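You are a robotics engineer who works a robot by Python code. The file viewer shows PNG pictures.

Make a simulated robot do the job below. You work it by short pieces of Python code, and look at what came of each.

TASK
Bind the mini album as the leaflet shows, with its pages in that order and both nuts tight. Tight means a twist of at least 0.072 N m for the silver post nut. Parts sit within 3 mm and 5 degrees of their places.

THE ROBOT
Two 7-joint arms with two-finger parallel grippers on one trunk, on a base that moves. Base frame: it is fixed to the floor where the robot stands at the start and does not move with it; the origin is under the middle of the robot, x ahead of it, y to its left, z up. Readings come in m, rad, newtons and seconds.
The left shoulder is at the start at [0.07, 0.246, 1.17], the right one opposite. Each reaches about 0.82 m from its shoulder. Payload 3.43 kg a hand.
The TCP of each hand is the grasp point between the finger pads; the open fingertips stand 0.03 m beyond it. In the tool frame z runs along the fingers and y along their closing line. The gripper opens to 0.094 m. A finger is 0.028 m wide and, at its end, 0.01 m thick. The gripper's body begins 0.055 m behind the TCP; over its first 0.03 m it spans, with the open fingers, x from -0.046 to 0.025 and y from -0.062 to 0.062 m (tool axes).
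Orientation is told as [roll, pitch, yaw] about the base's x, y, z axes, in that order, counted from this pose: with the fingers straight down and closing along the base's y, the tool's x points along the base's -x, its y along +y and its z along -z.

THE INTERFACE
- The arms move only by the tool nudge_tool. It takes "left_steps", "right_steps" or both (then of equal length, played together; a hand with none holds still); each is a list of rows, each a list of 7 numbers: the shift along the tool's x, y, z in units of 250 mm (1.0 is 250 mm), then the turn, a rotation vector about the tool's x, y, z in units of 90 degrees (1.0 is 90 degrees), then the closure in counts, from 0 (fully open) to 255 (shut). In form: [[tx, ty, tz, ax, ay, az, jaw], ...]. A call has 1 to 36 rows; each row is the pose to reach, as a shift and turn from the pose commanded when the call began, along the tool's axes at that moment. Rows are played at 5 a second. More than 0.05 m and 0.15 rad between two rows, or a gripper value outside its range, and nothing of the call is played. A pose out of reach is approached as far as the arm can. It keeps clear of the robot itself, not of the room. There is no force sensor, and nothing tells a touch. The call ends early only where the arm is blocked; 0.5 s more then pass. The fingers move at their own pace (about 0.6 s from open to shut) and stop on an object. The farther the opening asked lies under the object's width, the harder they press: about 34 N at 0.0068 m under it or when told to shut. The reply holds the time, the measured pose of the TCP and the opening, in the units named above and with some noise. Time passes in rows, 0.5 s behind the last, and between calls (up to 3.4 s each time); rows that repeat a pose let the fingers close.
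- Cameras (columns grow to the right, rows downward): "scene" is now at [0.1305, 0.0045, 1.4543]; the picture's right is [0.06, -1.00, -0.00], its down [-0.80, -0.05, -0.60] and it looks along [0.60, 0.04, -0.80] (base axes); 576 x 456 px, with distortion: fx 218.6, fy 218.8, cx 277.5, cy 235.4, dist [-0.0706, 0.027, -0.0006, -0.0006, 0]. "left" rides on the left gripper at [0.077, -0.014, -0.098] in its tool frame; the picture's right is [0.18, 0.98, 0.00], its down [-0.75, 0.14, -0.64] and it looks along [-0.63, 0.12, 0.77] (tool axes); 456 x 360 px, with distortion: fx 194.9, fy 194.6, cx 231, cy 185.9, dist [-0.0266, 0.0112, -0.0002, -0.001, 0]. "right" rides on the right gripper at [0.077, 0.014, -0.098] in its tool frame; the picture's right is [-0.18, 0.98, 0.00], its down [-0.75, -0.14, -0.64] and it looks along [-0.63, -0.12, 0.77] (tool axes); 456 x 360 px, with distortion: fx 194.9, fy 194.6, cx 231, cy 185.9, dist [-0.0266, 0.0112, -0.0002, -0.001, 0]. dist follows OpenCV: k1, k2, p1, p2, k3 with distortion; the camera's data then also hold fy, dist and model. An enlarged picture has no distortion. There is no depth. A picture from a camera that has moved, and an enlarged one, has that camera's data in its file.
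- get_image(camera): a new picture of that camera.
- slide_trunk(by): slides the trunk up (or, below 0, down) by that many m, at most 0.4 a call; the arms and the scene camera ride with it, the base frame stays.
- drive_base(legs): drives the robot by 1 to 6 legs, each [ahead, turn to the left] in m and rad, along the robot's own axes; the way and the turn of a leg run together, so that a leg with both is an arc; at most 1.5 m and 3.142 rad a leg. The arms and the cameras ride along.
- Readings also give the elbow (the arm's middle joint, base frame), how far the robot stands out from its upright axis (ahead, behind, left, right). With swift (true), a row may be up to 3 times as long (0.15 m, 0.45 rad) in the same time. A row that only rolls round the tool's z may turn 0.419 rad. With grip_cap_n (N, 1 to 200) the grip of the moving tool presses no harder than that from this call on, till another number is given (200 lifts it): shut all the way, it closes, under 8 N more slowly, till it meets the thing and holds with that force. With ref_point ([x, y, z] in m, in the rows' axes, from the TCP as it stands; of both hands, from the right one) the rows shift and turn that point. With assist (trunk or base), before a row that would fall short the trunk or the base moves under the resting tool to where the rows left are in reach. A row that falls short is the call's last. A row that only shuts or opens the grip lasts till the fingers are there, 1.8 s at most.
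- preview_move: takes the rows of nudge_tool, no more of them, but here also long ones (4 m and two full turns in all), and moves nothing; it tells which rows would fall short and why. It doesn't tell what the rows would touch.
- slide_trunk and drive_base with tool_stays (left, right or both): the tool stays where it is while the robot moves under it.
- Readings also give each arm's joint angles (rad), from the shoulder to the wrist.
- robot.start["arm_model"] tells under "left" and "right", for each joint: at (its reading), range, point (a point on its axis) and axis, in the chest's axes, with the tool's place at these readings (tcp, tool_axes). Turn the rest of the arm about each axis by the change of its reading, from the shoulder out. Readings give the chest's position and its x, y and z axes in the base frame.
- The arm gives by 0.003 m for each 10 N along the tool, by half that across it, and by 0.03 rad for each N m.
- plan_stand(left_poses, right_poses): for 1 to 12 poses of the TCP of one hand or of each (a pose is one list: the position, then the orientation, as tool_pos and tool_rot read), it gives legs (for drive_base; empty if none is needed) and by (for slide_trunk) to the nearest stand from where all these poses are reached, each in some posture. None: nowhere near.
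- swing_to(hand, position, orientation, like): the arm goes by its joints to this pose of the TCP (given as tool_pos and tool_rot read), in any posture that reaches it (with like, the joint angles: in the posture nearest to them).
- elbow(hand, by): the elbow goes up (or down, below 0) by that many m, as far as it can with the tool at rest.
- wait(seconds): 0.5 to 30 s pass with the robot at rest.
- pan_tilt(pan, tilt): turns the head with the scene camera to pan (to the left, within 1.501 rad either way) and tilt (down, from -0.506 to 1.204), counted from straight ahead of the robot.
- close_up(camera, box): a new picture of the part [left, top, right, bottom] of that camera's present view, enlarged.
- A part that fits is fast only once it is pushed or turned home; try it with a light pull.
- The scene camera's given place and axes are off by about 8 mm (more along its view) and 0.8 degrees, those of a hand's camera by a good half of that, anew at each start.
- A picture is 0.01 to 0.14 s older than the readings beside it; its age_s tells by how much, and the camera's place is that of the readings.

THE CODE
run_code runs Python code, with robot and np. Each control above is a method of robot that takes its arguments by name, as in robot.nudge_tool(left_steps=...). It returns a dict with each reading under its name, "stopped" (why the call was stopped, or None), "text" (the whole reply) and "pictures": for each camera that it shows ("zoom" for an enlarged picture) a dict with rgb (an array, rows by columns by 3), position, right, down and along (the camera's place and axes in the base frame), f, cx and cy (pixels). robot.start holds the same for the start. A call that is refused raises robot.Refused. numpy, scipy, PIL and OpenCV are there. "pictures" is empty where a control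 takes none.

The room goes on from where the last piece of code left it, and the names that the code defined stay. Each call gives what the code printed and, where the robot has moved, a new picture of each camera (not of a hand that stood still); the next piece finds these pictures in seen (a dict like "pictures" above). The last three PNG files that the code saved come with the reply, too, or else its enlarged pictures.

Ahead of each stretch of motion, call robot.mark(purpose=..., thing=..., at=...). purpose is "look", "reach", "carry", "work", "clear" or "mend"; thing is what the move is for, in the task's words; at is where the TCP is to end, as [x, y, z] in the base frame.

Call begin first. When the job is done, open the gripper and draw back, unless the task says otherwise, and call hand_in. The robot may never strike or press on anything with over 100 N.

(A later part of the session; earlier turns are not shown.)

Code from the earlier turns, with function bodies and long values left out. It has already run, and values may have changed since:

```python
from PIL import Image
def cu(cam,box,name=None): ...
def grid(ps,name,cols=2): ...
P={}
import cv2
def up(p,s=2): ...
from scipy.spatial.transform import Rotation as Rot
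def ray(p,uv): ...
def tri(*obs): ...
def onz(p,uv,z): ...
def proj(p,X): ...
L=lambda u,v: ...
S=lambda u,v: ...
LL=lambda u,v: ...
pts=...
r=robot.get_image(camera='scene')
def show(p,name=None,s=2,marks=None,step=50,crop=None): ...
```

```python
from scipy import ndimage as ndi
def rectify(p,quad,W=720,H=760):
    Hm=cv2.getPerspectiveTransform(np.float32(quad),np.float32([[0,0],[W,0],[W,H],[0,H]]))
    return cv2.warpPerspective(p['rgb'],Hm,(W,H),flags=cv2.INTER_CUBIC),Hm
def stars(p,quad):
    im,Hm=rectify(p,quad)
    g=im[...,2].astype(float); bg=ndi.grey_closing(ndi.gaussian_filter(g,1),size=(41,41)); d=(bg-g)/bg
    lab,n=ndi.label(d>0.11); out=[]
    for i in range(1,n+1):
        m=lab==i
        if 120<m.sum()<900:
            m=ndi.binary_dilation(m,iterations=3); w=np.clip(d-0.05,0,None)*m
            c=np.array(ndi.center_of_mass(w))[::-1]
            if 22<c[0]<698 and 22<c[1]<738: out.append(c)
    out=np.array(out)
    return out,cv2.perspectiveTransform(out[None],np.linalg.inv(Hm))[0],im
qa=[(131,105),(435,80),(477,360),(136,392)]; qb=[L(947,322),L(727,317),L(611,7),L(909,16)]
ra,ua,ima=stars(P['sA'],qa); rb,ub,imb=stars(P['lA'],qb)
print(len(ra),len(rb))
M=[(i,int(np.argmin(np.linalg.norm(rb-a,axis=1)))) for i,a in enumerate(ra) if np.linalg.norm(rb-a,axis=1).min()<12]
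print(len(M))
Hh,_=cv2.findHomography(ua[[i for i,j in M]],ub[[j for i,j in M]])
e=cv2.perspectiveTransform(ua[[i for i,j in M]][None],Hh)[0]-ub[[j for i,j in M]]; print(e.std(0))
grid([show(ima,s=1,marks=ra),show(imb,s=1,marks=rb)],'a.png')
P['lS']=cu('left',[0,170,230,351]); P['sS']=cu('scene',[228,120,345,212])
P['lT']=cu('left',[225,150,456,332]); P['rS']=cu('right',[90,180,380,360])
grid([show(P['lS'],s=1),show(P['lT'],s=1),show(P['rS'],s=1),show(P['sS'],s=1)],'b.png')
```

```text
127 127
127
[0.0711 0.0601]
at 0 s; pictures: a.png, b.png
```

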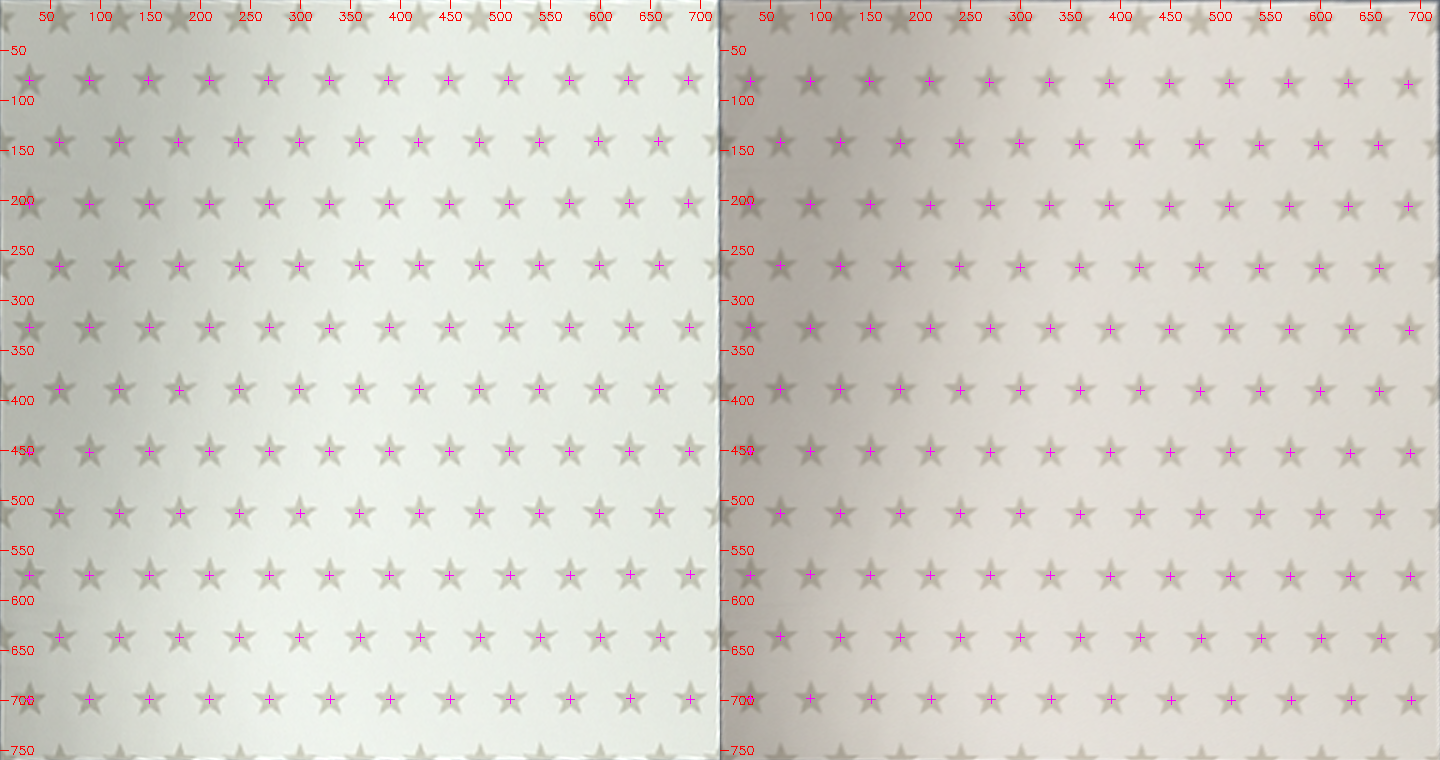

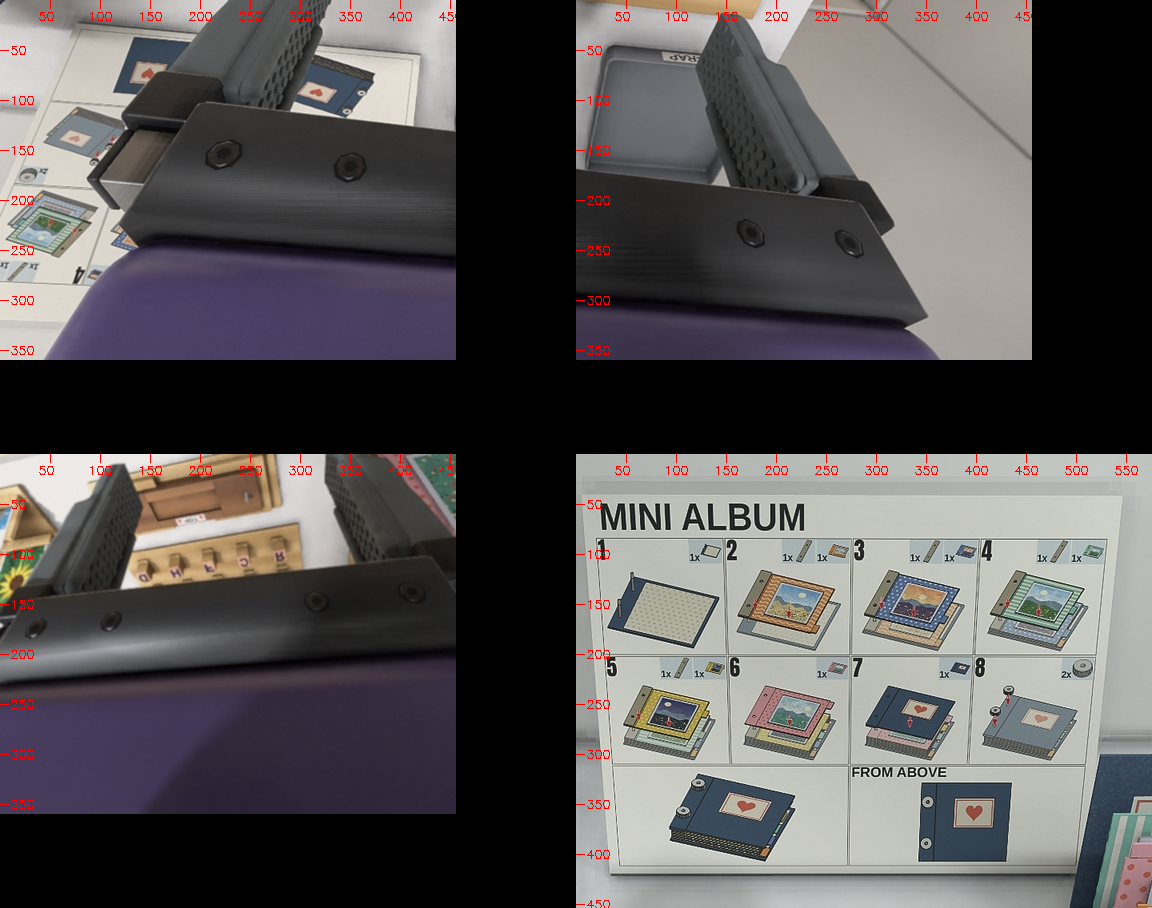

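```python
from scipy.optimize import least_squares
R0=np.diag([-1.,1,-1])
def toolR(rpy): return Rot.from_euler('xyz',rpy).as_matrix()@R0
def rpy_of(R): return Rot.from_matrix(R@R0).as_euler('xyz')
CAL={'scene':np.zeros(6),'left':np.zeros(6),'right':np.zeros(6)}
def camRT(p,d):
    R=np.stack([p['right'],p['down'],p['along']],1); U,_,Vt=np.linalg.svd(R); R=U@Vt
    return R@Rot.from_rotvec(d[3:]).as_matrix(), np.array(p['position'])+R@d[:3]
def nrm(p,uv):
    uv=np.atleast_2d(np.array(uv,float))
    if 'dist' in p:
        K=np.array([[p['f'],0,p['cx']],[0,p['fy'],p['cy']],[0,0,1]])
        return cv2.undistortPoints(uv[None],K,np.array(p['dist']))[:,0] if len(uv)>1 else cv2.undistortPoints(uv[None],K,np.array(p['dist']))[0]
    return (uv-[p['cx'],p['cy']])/p['f']
for k in P: P[k]['cam']={'s':'scene','l':'left','r':'right'}[k[0]]; P[k]['t']=0
h=lambda x,y:((x+.5)/2-.5,(y+.5)/2-.5)
OBS=[]  # (pic,name,uv,sigma px)
def ob(name,*a,s=1.0):
    for k,uv in zip(a[::2],a[1::2]): OBS.append((P[k],name,np.array(uv,float),s))
for k,(a,b) in pts.items(): ob(k,'sB',a,'lB',b,s=1.0)
ob('postF','sA',(86,118),'lA',L(957,290),s=1.5); ob('postN','sA',(86,285),'lA',L(937,104),s=1.5)
ob('spot','sF',h(657,489),'rC',h(551,459),s=.7)
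for n,a,b in [('pi1',(384,592),(711,310)),('pi2',(792,592),(279,397)),('pi3',(921,348),(450,650)),('po1',(360,604),(719,296)),('po2',(806,602),(249,388)),('po3',(951,331),(441,677)),('rackNL',(201,817),(713,81)),('rackNR',(858,810),(58,222))]:
    ob(n,'sF',h(*a),'rC',h(*b),s=1.0)
ob('topL','sC',(311,761-454),'rB',(813-576,192),s=1.5); ob('topR','sC',(354,762-454),'rB',(777-576,198),s=1.5)
ob('holderNL','sC',(200,859-454),'rB',(936-576,63),s=2); ob('holderFL','sC',(153,751-454),'rB',(953-576,170),s=2)
ob('heartA','sS',(974-576,812-454),'lS',(148,73),s=1.2); ob('heartB','sS',(745-576,805-454),'lS',(316,91),s=1.2); ob('heartC','sS',(1041-576,718-454),'lS',(75,139),s=1.2)
ob('leafBL','sS',(619-576,865-454),'lS',(409,64),s=1.2)
st=robot.start
TOOL0={a:(np.array(st[a+'_tool_pos']),toolR(st[a+'_tool_rot'])) for a in('left','right')}
SCR=[('lS',(223,153),'left',-1,0),('lS',(349,166),'left',-1,1),('lT',(175,233),'left',1,1),('lT',(273,242),'left',1,0),('sLf',(389,192),'left',-1,0),('sLf',(334,190),'left',-1,1),
('rS',(36,174),'right',-1,0),('rS',(110,167),'right',-1,1),('rS',(316,146),'right',1,1),('rS',(411,138),'right',1,0),
('sRf',(314,297),'right',1,0),('sRf',(363,299),'right',1,1),('sRf',(484,305),'right',-1,1),('sRf',(533,308),'right',-1,0)]
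ij=np.array([[round((ra[i][0]-30)/30)/2,-round((ra[i][1]-80)/62)] for i,j in M])
STAR=[(P['sA'],ij,ua[[i for i,j in M]]),(P['lA'],ij,ub[[j for i,j in M]])]
def rep(p,d,X,uv):
    R,t=camRT(p,d); c=(np.atleast_2d(X)-t)@R
    return ((c[:,:2]/c[:,2:]-nrm(p,uv).reshape(-1,2))*p['f']).ravel()
def BA(pitch=None):
    names=sorted({o[1] for o in OBS}); idx={n:i for i,n in enumerate(names)}
    X0=np.array([tri(*[(o[0],o[2]) for o in OBS if o[1]==n])[0] for n in names])
    x0=np.r_[np.zeros(18),0.565,0.143,0.795,0.15,0.012,0.012, 0.025,0.04,0.025,-0.062,X0.ravel()]
    def f(x):
        C=dict(zip(('scene','left','right'),x[:18].reshape(3,6))); X=x[28:].reshape(-1,3); r=[]
        r+=[C['scene']/[.006,.006,.01,.01,.01,.01],C['left']/[.0033,.0033,.005,.006,.006,.006],C['right']/[.0033,.0033,.005,.006,.006,.006]]
        ax,ay,az,yaw,a,b=x[18:24]; U=np.array([np.sin(yaw),-np.cos(yaw),0]); V=np.array([np.cos(yaw),np.sin(yaw),0])
        for p,ij_,uv in STAR: r.append(rep(p,C[p['cam']],np.array([ax,ay,az])+ij_[:,:1]*a*U+ij_[:,1:]*b*V,uv)/0.8)
        if pitch: r.append([(a-pitch)/1e-5,(b-pitch)/1e-5])
        for p,n,uv,s in OBS: r.append(rep(p,C[p['cam']],X[idx[n]],uv)/s)
        for k,uv,hand,sg,inner in SCR:
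            t,R=TOOL0[hand]; Xw=t+R@[x[24],sg*x[26 if inner else 25],x[27]]
            r.append(rep(P[k],C[P[k]['cam']],Xw,uv)/(2.5))
        zs=np.array([X[idx[n]][2] for n in names if n[0]=='s' and n[1].isdigit()]); r.append((zs-zs.mean())/0.0003)
        r.append([(X[idx['nut1']][2]-X[idx['nut2']][2])/.0005,(X[idx['postF']][2]-X[idx['postN']][2])/.0005,(X[idx['rackNL']][2]-X[idx['rackNR']][2])/.0005,(X[idx['pi1']][2]-X[idx['pi2']][2])/.0005,(X[idx['holderNL']][2]-X[idx['holderFL']][2])/.0005])
        return np.concatenate(r)
    s=least_squares(f,x0,x_scale=0.01,loss='soft_l1',f_scale=2)
    cov=np.linalg.inv(s.jac.T@s.jac); sd=np.sqrt(np.diag(cov))
    print('cost',s.cost,len(s.fun)); print(s.x[:18].reshape(3,6)); print(sd[:18].reshape(3,6)); print('album',s.x[18:22],s.x[22:24]*1000,sd[18:24]*1000,'screw',s.x[24:28])
    return s.x,{n:s.x[28:].reshape(-1,3)[idx[n]] for n in names}
x,W=BA()
for n in W: print(n,W[n])
```

```text
cost 16.831591717781873 691
[[-0.0039  0.0014 -0.008   0.0119  0.0068 -0.0014]
 [-0.0011 -0.0021  0.0022  0.001  -0.0024 -0.0056]
 [-0.0023  0.0028  0.0002 -0.0059  0.0017 -0.0079]]
[[0.0016 0.0026 0.0035 0.0019 0.0021 0.001 ]
 [0.0006 0.0024 0.0034 0.0021 0.0022 0.0014]
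 [0.0007 0.0024 0.0034 0.003  0.0051 0.0023]]
album [0.5615 0.1411 0.8051 0.1627] [11.9607 11.948 ] [3.0505 0.5585 3.3531 1.6435 0.0344 0.0411] screw [ 0.0236  0.0391  0.0215 -0.0644]
board far-right [0.6397 0.2229 0.8019]
board near-left [0.3846 0.4136 0.8077]
heartA [ 0.8274 -0.09    0.8536]
heartB [0.8154 0.1067 0.8604]
heartC [ 0.8712 -0.139   0.921 ]
holderFL [ 0.5469 -0.4281  0.8085]
holderNL [ 0.4501 -0.435   0.8085]
leafBL [0.7719 0.2124 0.8284]
nut1 [0.596  0.2527 0.8218]
nut2 [0.5869 0.3448 0.8218]
pi1 [ 0.4497 -0.2054  0.8746]
pi2 [ 0.4559 -0.3052  0.8747]
pi3 [ 0.4721 -0.3047  0.9578]
po1 [ 0.4488 -0.2007  0.8698]
po2 [ 0.4556 -0.3104  0.8698]
po3 [ 0.4735 -0.3093  0.9636]
postF [0.5428 0.1603 0.8412]
postN [0.4601 0.1467 0.8412]
rackNL [ 0.4187 -0.1722  0.8086]
rackNR [ 0.4294 -0.3418  0.8085]
s1 far [0.5273 0.2443 0.8223]
s1 near [0.4436 0.2386 0.8223]
s2 far [0.5193 0.2907 0.8223]
s2 near [0.4355 0.2853 0.8222]
s3 far [0.5208 0.3309 0.8223]
s3 near [0.4373 0.3256 0.8223]
s4 far [0.5176 0.3936 0.8223]
s4 near [0.4337 0.388  0.8223]
spot [ 0.4605 -0.2605  0.9113]
topL [ 0.5323 -0.5402  0.8293]
topR [ 0.5282 -0.5677  0.8366]
at 0 s; pictures: none, as the robot has not moved
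```

```python
x,W=BA(0.012)
for i,c in enumerate(('scene','left','right')): CAL[c]=x[6*i:6*i+6].copy()
def ray(p,uv):
    R,t=camRT(p,p.get('d',CAL[p['cam']])); n=nrm(p,uv).reshape(2); d=R@np.r_[n,1]; return t,d/np.linalg.norm(d)
def proj(p,X):
    R,t=camRT(p,p.get('d',CAL[p['cam']])); c=(np.atleast_2d(X)-t)@R
    if 'dist' in p:
        K=np.array([[p['f'],0,p['cx']],[0,p['fy'],p['cy']],[0,0,1]])
        return cv2.projectPoints(c,np.zeros(3),np.zeros(3),K,np.array(p['dist']))[0][:,0].squeeze()
    return (c[:,:2]/c[:,2:]*p['f']+[p['cx'],p['cy']]).squeeze()
def onplane(p,uv,X0,n):
    o,d=ray(p,uv); return o+d*((X0-o)@n)/(d@n)
def cu(cam,box,name=None):
    p=robot.close_up(camera=cam,box=[float(b) for b in box])['pictures']['zoom']; p['cam']=cam
    if name: Image.fromarray(p['rgb']).save(name)
    return p
for n in ['postF','postN','nut1','nut2','s1 far','s1 near','rackNL','rackNR','po1','po2','po3']: print(n,W[n])
pp=np.array([W[n] for n in('pi1','pi2','pi3','po1','po2','po3','spot')]); n_=np.linalg.svd(pp-pp.mean(0))[2][2]; n_*=-np.sign(n_[0]); print('normal',n_,np.degrees(np.arcsin(n_[2])))
Xp=pp.mean(0)-0.003*n_
c=[onplane(P['sF'],h(*q),Xp,n_) for q in[(381,268),(1069,267),(232,721)]]
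print(c,np.linalg.norm(c[0]-c[1]),np.linalg.norm(c[0]-c[2]))
zt=c[0][2]
tops={'cover':((170,128),(751,128)),'green':((203,280),(767,279)),'pink':((233,392),(819,391)),'orange':((266,512),(874,511)),'yellow':((301,641),(935,640)),'blue':((338,784),(999,782))}
for k,(a,b) in tops.items():
    A=onz(P['sE'],h(*a),zt);B=onz(P['sE'],h(*b),zt); print(k,A,B,np.linalg.norm(A-B),np.degrees(np.arctan2(*(A-B)[[0,1]])))
for k,q in {'cover':(67,643),'green':(102,748),'pink':(124,860)}.items(): print(k,onz(P['sE'],h(*q),c[2][2]))
for k,q in {'orange':(147,310),'yellow':(173,438),'blue':(201,572)}.items(): print(k,onz(P['sF'],h(*q),c[2][2]))
# back cover corners, table edge
zc=x[20]
cc=[onz(P['sA'],q,zc-0.0002) for q in[(68,101),(445,70),(493,372),(65,412)]]; print(np.array(cc),[np.linalg.norm(cc[i]-cc[i-1]) for i in range(4)])
s0=robot.start['pictures']['scene']; s0['cam']='scene'
print([onz(s0,q,0.80) for q in[(135,301),(300,301),(500,300)]])
```

```text
cost 17.586945563665054 693
[[-0.0028  0.0021 -0.0088  0.013   0.0053 -0.0019]
 [-0.0012 -0.002   0.0023 -0.0002 -0.0003 -0.0056]
 [-0.0024  0.0029  0.0002 -0.0064  0.002  -0.0083]]
[[0.0013 0.0025 0.0034 0.0017 0.0016 0.001 ]
 [0.0006 0.0024 0.0034 0.0019 0.0014 0.0013]
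 [0.0007 0.0024 0.0034 0.003  0.0051 0.0023]]
album [0.5626 0.1416 0.8036 0.1637] [11.9999 11.9972] [2.9262 0.37   3.0914 1.3921 0.008  0.0087] screw [ 0.0238  0.0389  0.0214 -0.0647]
postF [0.5437 0.1608 0.8398]
postN [0.4607 0.1471 0.8399]
nut1 [0.5972 0.2538 0.8202]
nut2 [0.5881 0.3463 0.8202]
s1 far [0.5281 0.2451 0.821 ]
s1 near [0.4441 0.2393 0.821 ]
rackNL [ 0.4187 -0.1724  0.8088]
rackNR [ 0.4296 -0.3419  0.8087]
po1 [ 0.4487 -0.2009  0.8701]
po2 [ 0.4556 -0.3106  0.87  ]
po3 [ 0.4734 -0.3094  0.9639]
normal [-0.9801 -0.0616  0.1885] 10.866967872259329
[array([ 0.4713, -0.1792,  0.9796]), array([ 0.4808, -0.33  ,  0.9796]), array([ 0.4406, -0.1805,  0.8191])] 0.1511546335896217 0.1633606437425204
cover [ 0.7494 -0.1627  0.9796] [ 0.7599 -0.327   0.9796] 0.16466132372118894 -3.6682489683656083
green [ 0.6854 -0.1647  0.9796] [ 0.6954 -0.316   0.9796] 0.1516692443939003 -3.780164912439707
pink [ 0.6424 -0.1675  0.9796] [ 0.6523 -0.319   0.9796] 0.1517944148207822 -3.742765481512486
orange [ 0.5997 -0.1705  0.9796] [ 0.6095 -0.3217  0.9796] 0.1515274318970342 -3.7063824943645387
yellow [ 0.5573 -0.1734  0.9796] [ 0.5671 -0.3249  0.9796] 0.1518251770761954 -3.670141614450051
blue [ 0.514  -0.1759  0.9796] [ 0.5239 -0.3274  0.9796] 0.15181450412720254 -3.743877190876354
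cover [ 0.6968 -0.1591  0.8191]
green [ 0.6542 -0.1664  0.8191]
pink [ 0.6113 -0.169   0.8191]
orange [ 0.5685 -0.1715  0.8191]
yellow [ 0.5256 -0.1744  0.8191]
blue [ 0.4838 -0.1774  0.8191]
[[ 0.5777  0.1799  0.8034]
 [ 0.6067  0.003   0.8034]
 [ 0.4499 -0.0229  0.8034]
 [ 0.4211  0.154   0.8034]] [np.float64(0.158636984262688), np.float64(0.17918693840255198), np.float64(0.15886240883220668), np.float64(0.17927074004236426)]
[array([0.3441, 0.4677, 0.8   ]), array([ 0.38  , -0.0521,  0.8   ]), array([ 0.4128, -0.7049,  0.8   ])]
at 0 s; pictures: none, as the robot has not moved
```

```python
def zoom(cam,X,w=None,full=None):
    f=full or robot.get_image(camera=cam)['pictures'][cam]; f['cam']=cam
    u,v=proj(f,X); Hh,Ww=f['rgb'].shape[:2]
    w=w or Ww/6.5; hh=w*Hh/Ww
    l=min(max(u-w/2,0),Ww-w); t=min(max(v-hh/2,0),Hh-hh)
    return cu(cam,[l,t,l+w,t+hh])
a=zoom('scene',W['postF'],30); b=zoom('left',W['postF']-[0,0,.015],40); c=zoom('left',(W['nut1']+W['nut2'])/2,80); d=zoom('scene',(W['nut1']+W['nut2'])/2,50)
grid([a,b,c,d],'a.png')
print(a['f'],b['f'],c['f'],d['f'])
P['sG']=zoom('scene',(W['s2 far']+W['s3 near'])/2,75)
show(P['sG'],'b.png')
```

```text
3225.8 2177.0 1097.1 2460.4
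at 0 s; pictures: a.png, b.png
```

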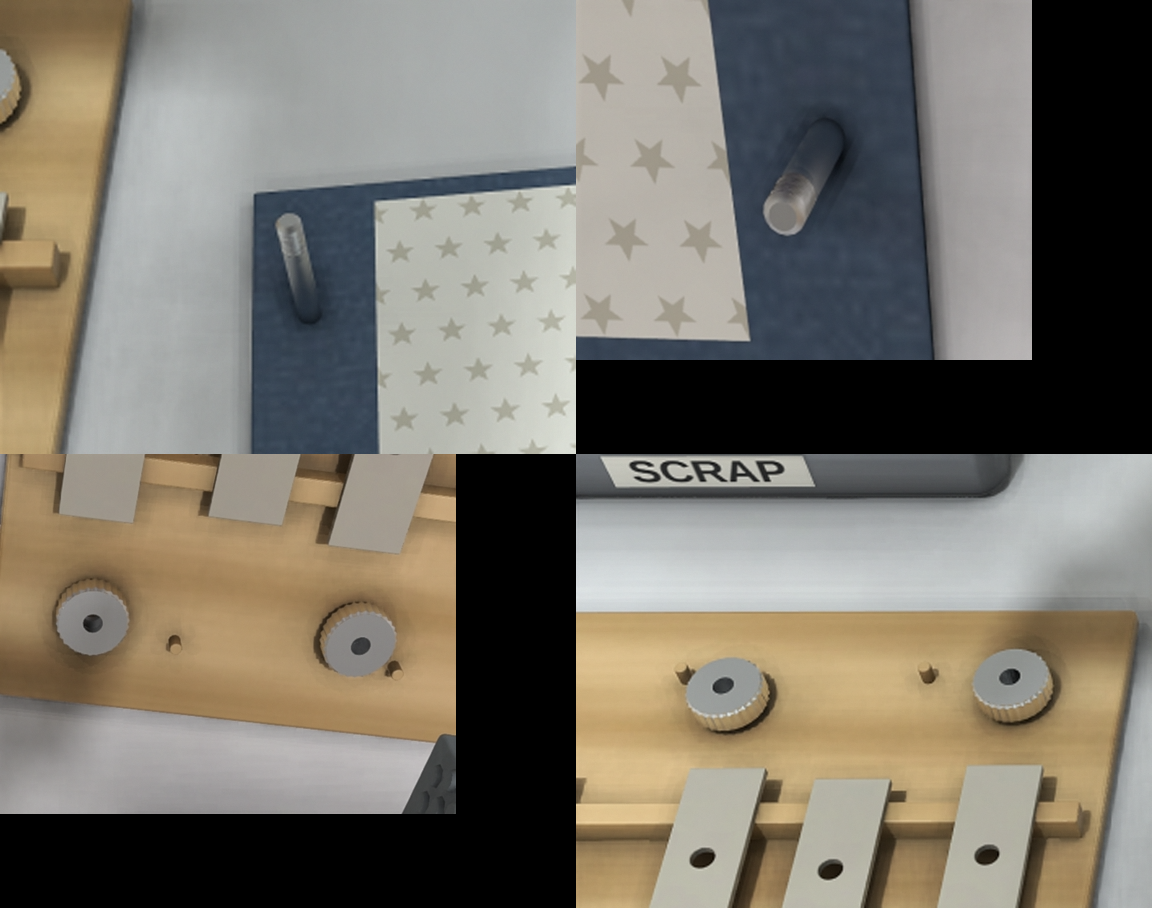

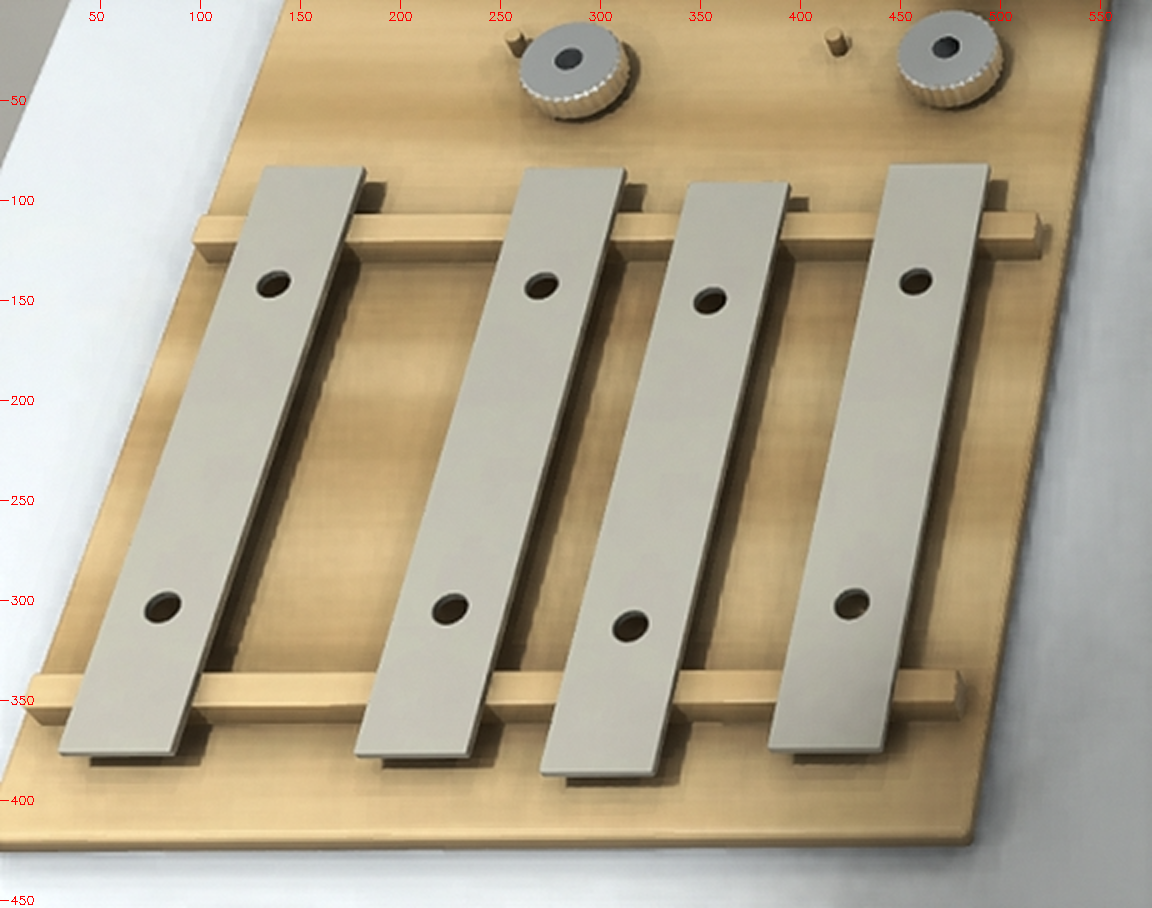

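```python
P['lN']=c; P['sN']=d; P['sP']=a; P['lP']=b
zs=0.821
q=[onz(P['sG'],h(*u),zs) for u in[(889,165),(988,164),(882,748),(768,747)]]; print('strip',[np.linalg.norm(q[i]-q[i-1]) for i in range(4)],np.mean(q,0))
print('hole',np.linalg.norm(onz(P['sG'],h(834,606),zs)-onz(P['sG'],h(869,601),zs)))
print('nut d',np.linalg.norm(onz(c,(57,622-454),.8202)-onz(c,(129,622-454),.8202)))
print('peg1 top',tri((c,(175,647-454)),(d,(925-576,667-454))),'peg2 top',tri((c,(396,674-454)),(d,(681-576,667-454))))
print('peg1 base',tri((c,(174,640-454)),(d,(928-576,679-454))))
print('nut1',tri((c,(93,623-454)),(d,(1010-576,676-454))),'nut2',tri((c,(360,646-454)),(d,(723-576,685-454))))
print('post',tri((a,(289,222)),(b,(782-576,216))),tri((a,(309,312)),(b,(826-576,138))))
AM=robot.start['arm_model']
def FK(hand,q,chest=(0,0,1.17)):
    m=AM[hand]; R=np.eye(3); t=np.zeros(3); pts=[]; axs=[]
    for i in range(7):
        a_=np.array(m['axis'][i]); a_/=np.linalg.norm(a_); p_=np.array(m['point'][i])
        pts.append(R@p_+t); axs.append(R@a_)
        Ri=Rot.from_rotvec(a_*(q[i]-m['at'][i])).as_matrix()
        t=R@(p_-Ri@p_)+t; R=R@Ri
    return R@np.array(m['tcp'])+t+chest, R@np.array(m['tool_axes']).T, np.array(pts)+chest, np.array(axs)
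def IK(hand,p,R,q0,chest,it=60):
    q=np.array(q0,float); rg=np.array(AM[hand]['range'])
    for _ in range(it):
        t,Rr,pts,axs=FK(hand,q,chest)
        e=np.r_[p-t,0.3*Rot.from_matrix(R@Rr.T).as_rotvec()]
        if np.linalg.norm(e)<1e-4: break
        J=np.vstack([np.cross(axs,t-pts).T,0.3*axs.T])
        dq=J.T@np.linalg.solve(J@J.T+1e-4*np.eye(6),e); dq*=min(1,0.3/np.abs(dq).max())
        q=np.clip(q+dq,rg[:,0]+.02,rg[:,1]-.02)
    return q,np.linalg.norm(e)
t,R,pts_,_=FK('right',st['right_joint angles']); print(t,rpy_of(R)); print('upper',np.linalg.norm(pts_[3]-pts_[1]),'fore',np.linalg.norm(pts_[5]-pts_[3]))
```

```text
strip [np.float64(0.15116183855673276), np.float64(0.023760549573521767), np.float64(0.15171886094151468), np.float64(0.024203769671279688)] [0.4858 0.2423 0.821 ]
hole 0.007515767006004661
nut d 0.02440160713908217
peg1 top (array([0.6032, 0.2848, 0.8148]), [0.0002, 0.0002]) peg2 top (array([0.5982, 0.3647, 0.815 ]), [0.0, 0.0])
peg1 base (array([0.6039, 0.2855, 0.8075]), [0.0001, 0.0001])
nut1 (array([0.5976, 0.2541, 0.8196]), [0.0002, 0.0002]) nut2 (array([0.5883, 0.3463, 0.8197]), [0.0, 0.0])
post (array([0.5438, 0.1605, 0.8418]), [0.0001, 0.0001]) (array([0.5434, 0.1607, 0.804 ]), [0.0001, 0.0001])
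[ 0.3536 -0.4784  1.0449] [ 0.0001  0.0015 -0.0008]
upper 0.2910184529619778 fore 0.3358109138207285
at 0 s; pictures: none, as the robot has not moved
```

```python
def intool(hand,k,uv,xt):
    t,R=TOOL0[hand]; X=onplane(P[k],uv,t+R@[xt,0,0],R[:,0]); return R.T@(X-t)
print('housing',intool('left','lS',(200,102),.0245),intool('left','lS',(122,228),.0245),intool('left','lT',(287,203),.0245),intool('left','lT',(351,317),.0245))
P['sLb']=cu('scene',[140,95,240,230]); show(P['sLb'],'a.png')
P['sRb']=cu('scene',[470,200,576,300]); show(P['sRb'],'b.png')
def boxpts(hand,xs,ys,zs):
    t,R=TOOL0[hand]; return np.array([t+R@[x_,y_,z_] for x_ in xs for y_ in ys for z_ in zs])
def drawbox(im,p,pts8,s=2,col=(255,255,0)):
    uv=(proj(p,pts8)+.5)*s-.5
    for i in range(8):
        for j in (1,2,4):
            if not i&j: cv2.line(im,tuple(np.int32(uv[i])),tuple(np.int32(uv[i|j])),col,1)
ims=[]
for hand,k in(('left','sLb'),('right','sRb')):
    im=show(P[k])
    drawbox(im,P[k],boxpts(hand,(-.025,.025),(-.046,.046),(-.055,-.085)))
    drawbox(im,P[k],boxpts(hand,(-.03,.03),(-.05,.05),(-.085,-.125)),col=(0,255,0))
    for sg in(1,-1): drawbox(im,P[k],boxpts(hand,(-.014,.014),(sg*.047,sg*.057),(.03,.012)),col=(0,255,255))
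    ims.append(im)
Image.fromarray(ims[0]).save('a.png');Image.fromarray(ims[1]).save('b.png')
```

```text
housing [ 0.0245 -0.0453 -0.0572] [ 0.0245 -0.0447 -0.0757] [ 0.0245  0.0457 -0.057 ] [ 0.0245  0.0447 -0.0753]
at 0 s; pictures: a.png, b.png
```

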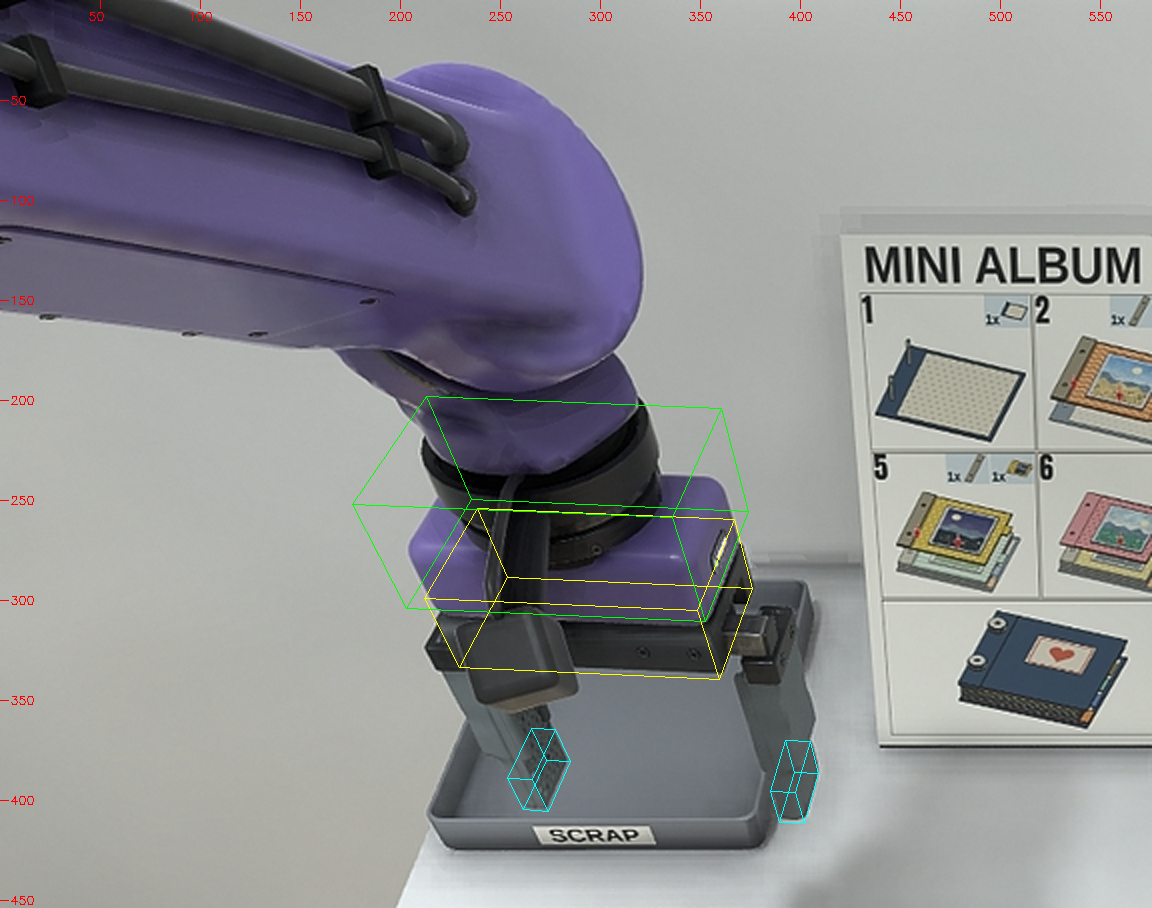

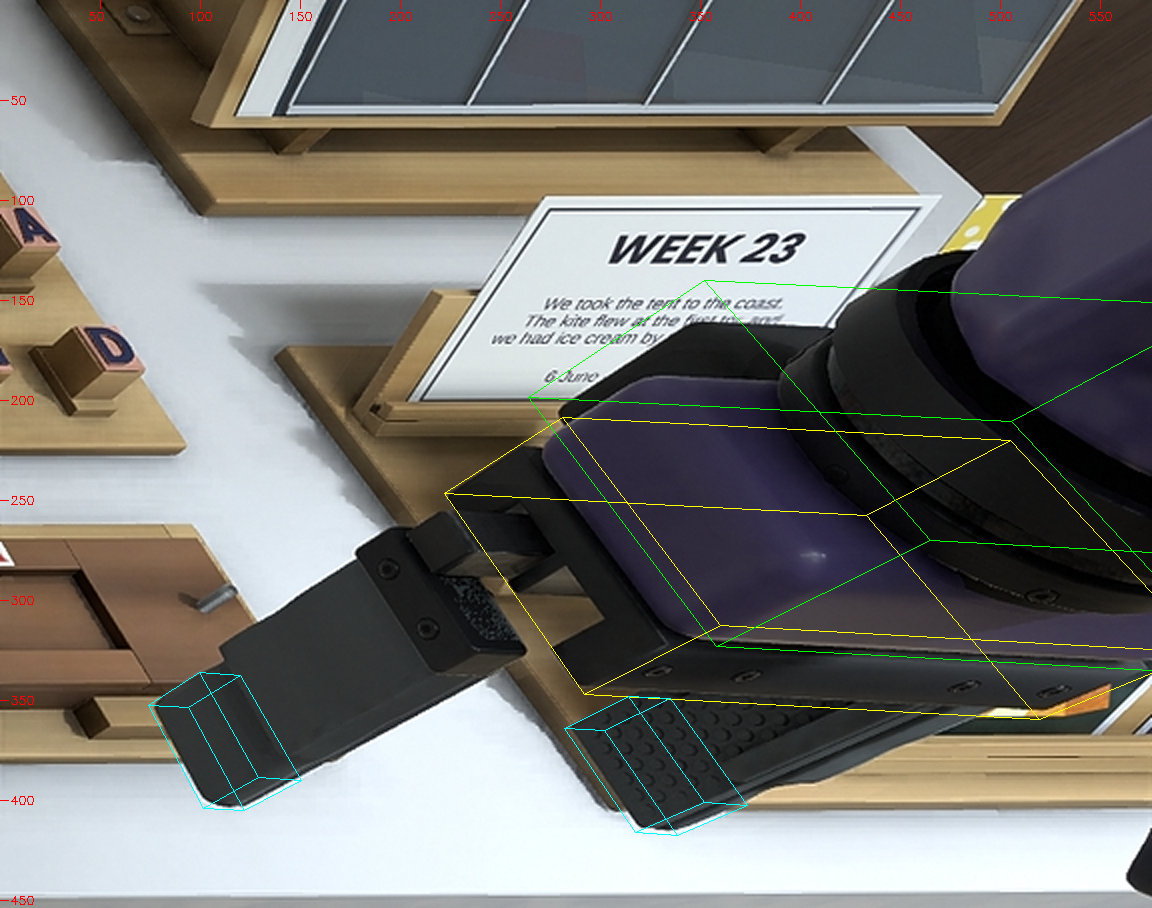

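```python
def T_(R,t): M_=np.eye(4); M_[:3,:3]=R; M_[:3,3]=t; return M_
inv=np.linalg.inv
rv=lambda v:Rot.from_rotvec(v).as_matrix()
def album_T(c,yaw): 
    U=np.array([np.sin(yaw),-np.cos(yaw),0]);V=np.array([np.cos(yaw),np.sin(yaw),0]); return T_(np.stack([U,V,[0,0,1]],1),c)
ALB=album_T([0.5023,0.1538,0.804],0.1637)
ryaw=np.radians(3.7); lean=np.radians(10.9)
rv_=np.array([-np.sin(ryaw),np.cos(ryaw),0]); rx=np.array([np.cos(ryaw),np.sin(ryaw),0])
ru=np.cos(lean)*np.array([0,0,1])+np.sin(lean)*rx; rn=np.cross(ru,rv_)
Rrack=np.stack([ru,rv_,rn],1)
CORN={k:onz(P['sE'],h(*b),zt) for k,(a,b) in tops.items()}   # top right corner, front face
CORN['cover']=onplane(P['sE'],h(751,128),CORN['green']+0.043*rx,rn); print('cover corner',CORN['cover'],onplane(P['sE'],h(170,128),CORN['green']+0.043*rx,rn))
CORN['stain']=CORN['blue']-0.043*rx
DIM={k:(0.152,0.0755) for k in CORN}; DIM['cover']=(0.166,0.0795)
def page_in_rack(k):
    lu,lv=DIM[k]; return T_(Rrack,CORN[k]-lu*ru+lv*rv_-0.001*rn)
def grip_in_page(k,phi=45,d=0.022):
    lu,lv=DIM[k]; f=np.radians(phi); z=np.array([-np.cos(f),np.sin(f),0]); y=np.array([0,0,1.]); x_=np.cross(y,z)
    return T_(np.stack([x_,y,z],1),np.array([lu,-lv,0])+(d-0.03)*z)
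def page_on_album(zh,th,A=None):
    A=ALB if A is None else A
    return A@T_(rv([0,-np.radians(th),0]),[0,0,zh])
def bx(xs,ys,zs,n=4): return np.array([[a,b,c] for a in np.linspace(*xs,n) for b in np.linspace(*ys,n) for c in np.linspace(*zs,n)])
cyl=lambda r,z0,z1:np.array([[r*np.cos(a),r*np.sin(a),z] for a in np.linspace(0,2*np.pi,16,endpoint=False) for z in np.linspace(z0,z1,5)])
def handpts(hand):
    s=1 if hand=='right' else -1
    return np.vstack([bx((-.03,.028),(-.05,.05),(-.11,-.055)),bx((-.046,-.03),(-.035,.035),(-.11,-.07)),cyl(.043,-.11,-.15),cyl(.06,-.16,-.25),bx((.05,.105),(s*.014-.022,s*.014+.022),(-.135,-.085))])
HP={h_:handpts(h_) for h_ in('left','right')}
ap=lambda T,X:np.atleast_2d(X)@T[:3,:3].T+T[:3,3]
def table_clear(X):
    e=(X[:,:2]-[0.378,-0.05])@rx[:2]
    return np.min(np.where(e>0,X[:,2]-0.80,np.hypot(e,np.clip(X[:,2]-0.80,0,None))))
def rack_clear(X,skip=None):
    best=1
    for k in CORN:
        if k==skip: continue
        Y=ap(inv(page_in_rack(k)),X); lo=np.array([-.025,-DIM[k][1]-.003,-.002]); hi=np.array([DIM[k][0]+(.012 if k!='cover' else 0),DIM[k][1]+.003,.005])
        best=min(best,np.linalg.norm(np.maximum(np.maximum(lo-Y,Y-hi),0),axis=1).min())
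    return best
for phi in(35,45,55):
  for zh,th in((.040,8),(.028,8),(.028,10),(.022,10),(.022,12),(.012,12),(.012,15)):
    T=page_on_album(zh,th)@grip_in_page('orange',phi); X=ap(T,HP['right'])
    print(phi,zh,th,'table %.3f rack %.3f'%(table_clear(X),rack_clear(X)),T[:3,3])
pose=lambda T:[float(v) for v in np.r_[T[:3,3],rpy_of(T[:3,:3])]]
RP=[pose(page_in_rack(k)@T_(np.eye(3),[l,0,0])@grip_in_page(k)) for k in('blue','green','cover') for l in(0,0.06)]+[pose(page_on_album(z,10)@grip_in_page('orange')) for z in(.025,.08)]
LP=[[.485,.24,.845,0,0,.06],[.475,.39,.845,0,0,.06],[.5,.154,.84,0,0,.16],[.6,.254,.84,0,0,0],[.544,.16,.86,0,0,0],[.46,.147,.86,0,0,0]]
print(robot.plan_stand(left_poses=LP,right_poses=RP)['text'])
```

```text
cover corner [ 0.7413 -0.3172  0.9937] [ 0.731  -0.1577  0.9937]
35 0.04 8 table 0.021 rack 0.015 [ 0.4489 -0.0142  0.8661]
35 0.028 8 table 0.009 rack 0.013 [ 0.4489 -0.0142  0.8541]
35 0.028 10 table 0.015 rack 0.015 [ 0.4487 -0.0133  0.8595]
35 0.022 10 table 0.009 rack 0.014 [ 0.4487 -0.0133  0.8535]
35 0.022 12 table 0.016 rack 0.016 [ 0.4486 -0.0123  0.859 ]
35 0.012 12 table 0.006 rack 0.014 [ 0.4486 -0.0123  0.849 ]
35 0.012 15 table 0.016 rack 0.018 [ 0.4482 -0.0104  0.857 ]
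45 0.04 8 table 0.019 rack 0.044 [ 0.4477 -0.0135  0.8659]
45 0.028 8 table 0.007 rack 0.042 [ 0.4477 -0.0135  0.8539]
45 0.028 10 table 0.013 rack 0.044 [ 0.4475 -0.0126  0.8594]
45 0.022 10 table 0.007 rack 0.043 [ 0.4475 -0.0126  0.8534]
45 0.022 12 table 0.014 rack 0.045 [ 0.4474 -0.0116  0.8588]
45 0.012 12 table 0.004 rack 0.043 [ 0.4474 -0.0116  0.8488]
45 0.012 15 table 0.013 rack 0.047 [ 0.447  -0.0097  0.8568]
55 0.04 8 table 0.017 rack 0.066 [ 0.4466 -0.0126  0.8658]
55 0.028 8 table 0.005 rack 0.064 [ 0.4466 -0.0126  0.8538]
55 0.028 10 table 0.011 rack 0.066 [ 0.4465 -0.0117  0.8592]
55 0.022 10 table 0.005 rack 0.065 [ 0.4465 -0.0117  0.8532]
55 0.022 12 table 0.011 rack 0.066 [ 0.4463 -0.0107  0.8586]
55 0.012 12 table 0.001 rack 0.065 [ 0.4463 -0.0107  0.8486]
55 0.012 15 table 0.010 rack 0.068 [ 0.446  -0.0088  0.8565]
legs: [[0.0, -0.321], [0.2372, 0.0], [0.0, 0.583]]
by: 0.0
at 0 s; pictures: scene
```

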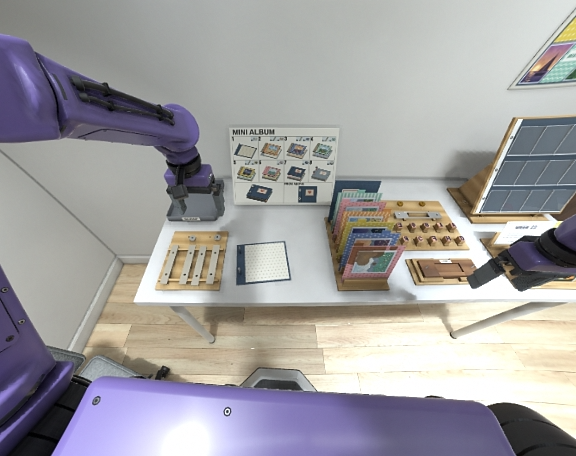

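```python
def baseT(x_,y_,h_): return T_(rv([0,0,h_]),[x_,y_,0])
def sols(hand,T,B,cz=1.17,n=40,seed=0):
    Tl=inv(B)@T; rg=np.array(AM[hand]['range']); rs=np.random.RandomState(seed); out=[]
    for i in range(n):
        q,e=IK(hand,Tl[:3,3],Tl[:3,:3],rs.uniform(rg[:,0],rg[:,1]),(0,0,cz))
        if e<2e-4: out.append((np.min(np.r_[q-rg[:,0],rg[:,1]-q]),q,ap(B,FK(hand,q,(0,0,cz))[2][3])[0]))
    return sorted(out,key=lambda a:-a[0])
KEY={'blue':page_in_rack('blue')@grip_in_page('blue'),'cover':page_in_rack('cover')@grip_in_page('cover'),'coverUp':page_in_rack('cover')@T_(np.eye(3),[.06,0,0])@grip_in_page('cover'),'alb':page_on_album(.025,10)@grip_in_page('orange')}
for b in[(0.15,0,0),(0.19,0,0),(0.15,0.012,0.16)]:
    print('stand',b)
    for k,T in KEY.items():
        w=ap(T,[0,0,-.19])[0]; sh=ap(baseT(*b),[0.07,-.246,1.17])[0]
        s=sols('right',T,baseT(*b),n=25); print(k,'dist %.3f'%np.linalg.norm(w-sh),len(s))
        for m,q,e in s[:3]: print('   %.2f'%m,q.round(2),e.round(2))
print(robot.plan_stand(right_poses=[pose(KEY['coverUp'])])['text'])
print(robot.plan_stand(right_poses=[pose(KEY['alb'])])['text'])
```

```text
stand (0.15, 0, 0)
blue dist 0.408 10
   0.59 [1.55 1.62 1.44 1.92 1.8  1.72 1.24] [ 0.24 -0.54  1.17]
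   0.59 [ 2.06  1.63  0.95  1.92 -0.3  -1.75 -0.82] [ 0.23 -0.54  1.16]
   0.59 [ 1.81  1.62  1.18  1.92 -0.29 -1.73 -0.83] [ 0.24 -0.54  1.16]
cover dist 0.597 12
   0.78 [ 1.61  0.78  1.34  0.81  0.04 -2.02 -0.9 ] [ 0.45 -0.43  1.17]
   0.78 [ 1.94  0.54  0.33  0.81  0.79 -1.92 -1.25] [ 0.47 -0.39  1.24]
   0.78 [1.67 0.77 1.19 0.81 1.96 1.99 0.88] [ 0.45 -0.43  1.18]
coverUp dist 0.606 11
   0.67 [ 1.71  0.72  1.3   0.71  0.17 -2.18 -0.77] [ 0.46 -0.42  1.2 ]
   0.67 [ 1.82  0.68  0.99  0.7   0.37 -2.12 -0.88] [ 0.46 -0.41  1.21]
   0.67 [ 1.78  0.7   1.12  0.7   0.28 -2.14 -0.83] [ 0.46 -0.41  1.21]
alb dist 0.323 17
   0.26 [ 1.42  0.51  0.5   2.26 -1.54  1.49  0.1 ] [ 0.47 -0.37  1.1 ]
   0.26 [ 1.42  0.51  0.5   2.26  2.47 -1.5  -2.18] [ 0.47 -0.37  1.1 ]
   0.26 [ 0.96  0.9   0.98  2.26  2.08 -0.97 -2.54] [ 0.37 -0.46  1.04]
stand (0.19, 0, 0)
blue dist 0.376 11
   0.46 [ 2.5   0.11 -0.64  2.05  1.23 -1.63 -2.26] [ 0.45 -0.29  1.38]
   0.46 [1.53 1.75 1.45 2.05 1.79 1.72 1.24] [ 0.24 -0.54  1.17]
   0.46 [ 2.07  1.8   0.98  2.05 -0.34 -1.83 -0.73] [ 0.23 -0.53  1.14]
cover dist 0.560 13
   1.04 [ 1.8   0.94  1.06  1.13  0.06 -1.82 -0.99] [ 0.45 -0.47  1.2 ]
   0.98 [ 1.66  0.98  1.3   1.13 -0.04 -1.88 -0.9 ] [ 0.45 -0.47  1.18]
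   0.96 [1.61 0.98 1.38 1.13 1.84 1.9  1.05] [ 0.44 -0.47  1.17]
coverUp dist 0.569 11
   0.93 [ 1.97  0.87  0.92  1.06  0.23 -1.93 -0.92] [ 0.46 -0.45  1.23]
   0.89 [ 1.87  0.91  1.11  1.06  0.14 -1.97 -0.84] [ 0.45 -0.46  1.22]
   0.87 [1.87 0.91 1.11 1.06 1.99 1.97 1.01] [ 0.45 -0.46  1.22]
alb dist 0.311 15
   0.21 [ 2.6   2.35 -0.76  2.3   0.95 -0.12 -2.49] [ 0.17 -0.44  0.97]
   0.21 [ 2.65  2.31 -0.82  2.3  -2.04  0.17  0.38] [ 0.18 -0.45  0.97]
   0.21 [ 1.53  0.    0.28  2.3  -1.6   2.15 -0.06] [ 0.55 -0.24  1.13]
stand (0.15, 0.012, 0.16)
blue dist 0.393 13
   0.53 [1.83 1.95 1.23 1.98 1.64 1.89 1.16] [ 0.23 -0.51  1.14]
   0.53 [ 2.01  1.98  1.1   1.98 -0.3  -1.97 -0.69] [ 0.23 -0.5   1.12]
   0.53 [1.51 1.92 1.46 1.98 1.78 1.78 1.15] [ 0.23 -0.51  1.17]
cover dist 0.572 12
   0.95 [ 1.82  1.1   1.03  1.04  0.09 -1.92 -0.99] [ 0.45 -0.44  1.19]
   0.90 [1.67 1.13 1.28 1.04 1.85 1.97 0.95] [ 0.45 -0.44  1.18]
   0.87 [1.61 1.14 1.39 1.04 1.79 1.99 0.95] [ 0.44 -0.44  1.17]
coverUp dist 0.581 9
   0.78 [ 1.89  1.06  1.09  0.97  0.16 -2.08 -0.82] [ 0.45 -0.43  1.21]
   0.74 [1.78 1.08 1.27 0.96 1.77 2.12 0.93] [ 0.45 -0.43  1.2 ]
   0.73 [1.74 1.09 1.35 0.96 1.73 2.14 0.93] [ 0.45 -0.43  1.19]
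alb dist 0.306 15
   0.19 [ 2.52  2.24 -0.63  2.32  1.2  -0.29 -2.52] [ 0.2  -0.45  1.  ]
   0.19 [ 2.53  2.23 -0.63  2.32 -2.08  0.3   0.47] [ 0.2  -0.45  1.  ]
   0.19 [ 1.52  0.33  0.25  2.32 -1.69  2.03 -0.04] [ 0.54 -0.26  1.13]
legs: [[0.0, -0.588], [0.2704, 0.0], [0.0, 0.588]]
by: 0.0
legs: []
by: 0.0
at 0 s; pictures: scene
```

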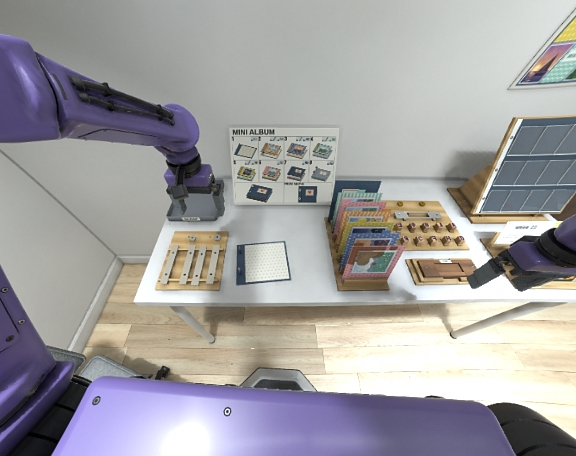

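```python
from scipy.spatial.transform import Slerp
CMD={h_:T_(R0.copy(),np.array(AM[h_]['tcp'])+[0,0,1.17]) for h_ in('left','right')}
GAP={'left':0.094,'right':0.094}
jaw=lambda g:float(np.clip(255*(1-g/0.094),0,255))
def row(T0,T,g):
    D=inv(T0)@T; return [float(v) for v in np.r_[D[:3,3]/0.25,Rot.from_matrix(D[:3,:3]).as_rotvec()/(np.pi/2),jaw(g)]]
def mix(A,B,s):
    return T_(A[:3,:3]@rv(s*Rot.from_matrix(A[:3,:3].T@B[:3,:3]).as_rotvec()),A[:3,3]*(1-s)+B[:3,3]*s)
def dist(A,B): return np.linalg.norm(A[:3,3]-B[:3,3]),np.linalg.norm(Rot.from_matrix(A[:3,:3].T@B[:3,:3]).as_rotvec())
tr=lambda *v:T_(np.eye(3),np.array(v,float).ravel())
def cyc(k):
    Pk=page_in_rack(k); G=grip_in_page(k)
    pre=Pk@G@tr(0,0,-.05); g=Pk@G; l1=Pk@tr(.05,0,0)@G; l2=Pk@tr(.11,.17,0)@G
    hov=page_on_album(.05,10)@G; ins=page_on_album(.026,10)@G
    mid=mix(l2,hov,.55); mid[:3,3]=[.5*(l2[0,3]+hov[0,3])-.03,-.04,1.03]
    return [pre,g,l1,l2,mid,tr(0,0,.05)@hov,hov,ins,ins@tr(0,0,-.04)]
for b in(0.14,0.17):
    Bi=inv(baseT(b,0,0))
    for ks in(('orange',),('cover',)):
        Ts=[Bi@T for k in ks for T in cyc(k)]
        Ts+= [Bi@tr(0,0,.17)@cyc('blue')[-1], Bi@tr(0,0,.03)@cyc('blue')[0],Bi@cyc('blue')[1]]
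        r=robot.preview_move(right_steps=[row(CMD['right'],T,.02) for T in Ts]); print(b,ks,r['text'])
print([k for k in r])
print('easel',onz(s0,(447,190),.81),onz(s0,(470,222),.81),onplane(s0,(515,119),onz(s0,(470,215),.82),np.array([-.94,0,.34])))
```

```text
0.14 ('orange',) right hand would fall short: row 6, 10, 11, 12 (row 6: joint 4 at its end (1 is at the shoulder); short by 0.048 m and 0.367 rad; another posture of the arm reaches the last pose; with assist the robot looks for a place from which the rows are in reach)
0.14 ('cover',) right hand would fall short: row 9, 10, 11, 12 (row 9: joint 3, 5 at its end (1 is at the shoulder); short by 0.018 m and 0.0 rad; another posture of the arm reaches the last pose; with assist the robot looks for a place from which the rows are in reach)
0.17 ('orange',) right hand would fall short: row 6, 7, 9, 10, 11, 12 (row 6: joint 4 at its end (1 is at the shoulder); short by 0.119 m and 0.89 rad; another posture of the arm reaches the last pose; with assist the robot looks for a place from which the rows are in reach)
0.17 ('cover',) right hand would fall short: row 6, 9, 10, 11, 12 (row 6: joint 4 at its end (1 is at the shoulder); short by 0.078 m and 0.436 rad; another posture of the arm reaches the last pose; with assist the robot looks for a place from which the rows are in reach)
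['stopped', 'text', 'right hand would fall short', 'pictures']
easel [ 0.9449 -0.7501  0.81  ] [ 0.745 -0.762  0.81 ] [ 0.896  -0.7399  1.1522]
at 0 s; pictures: scene
```

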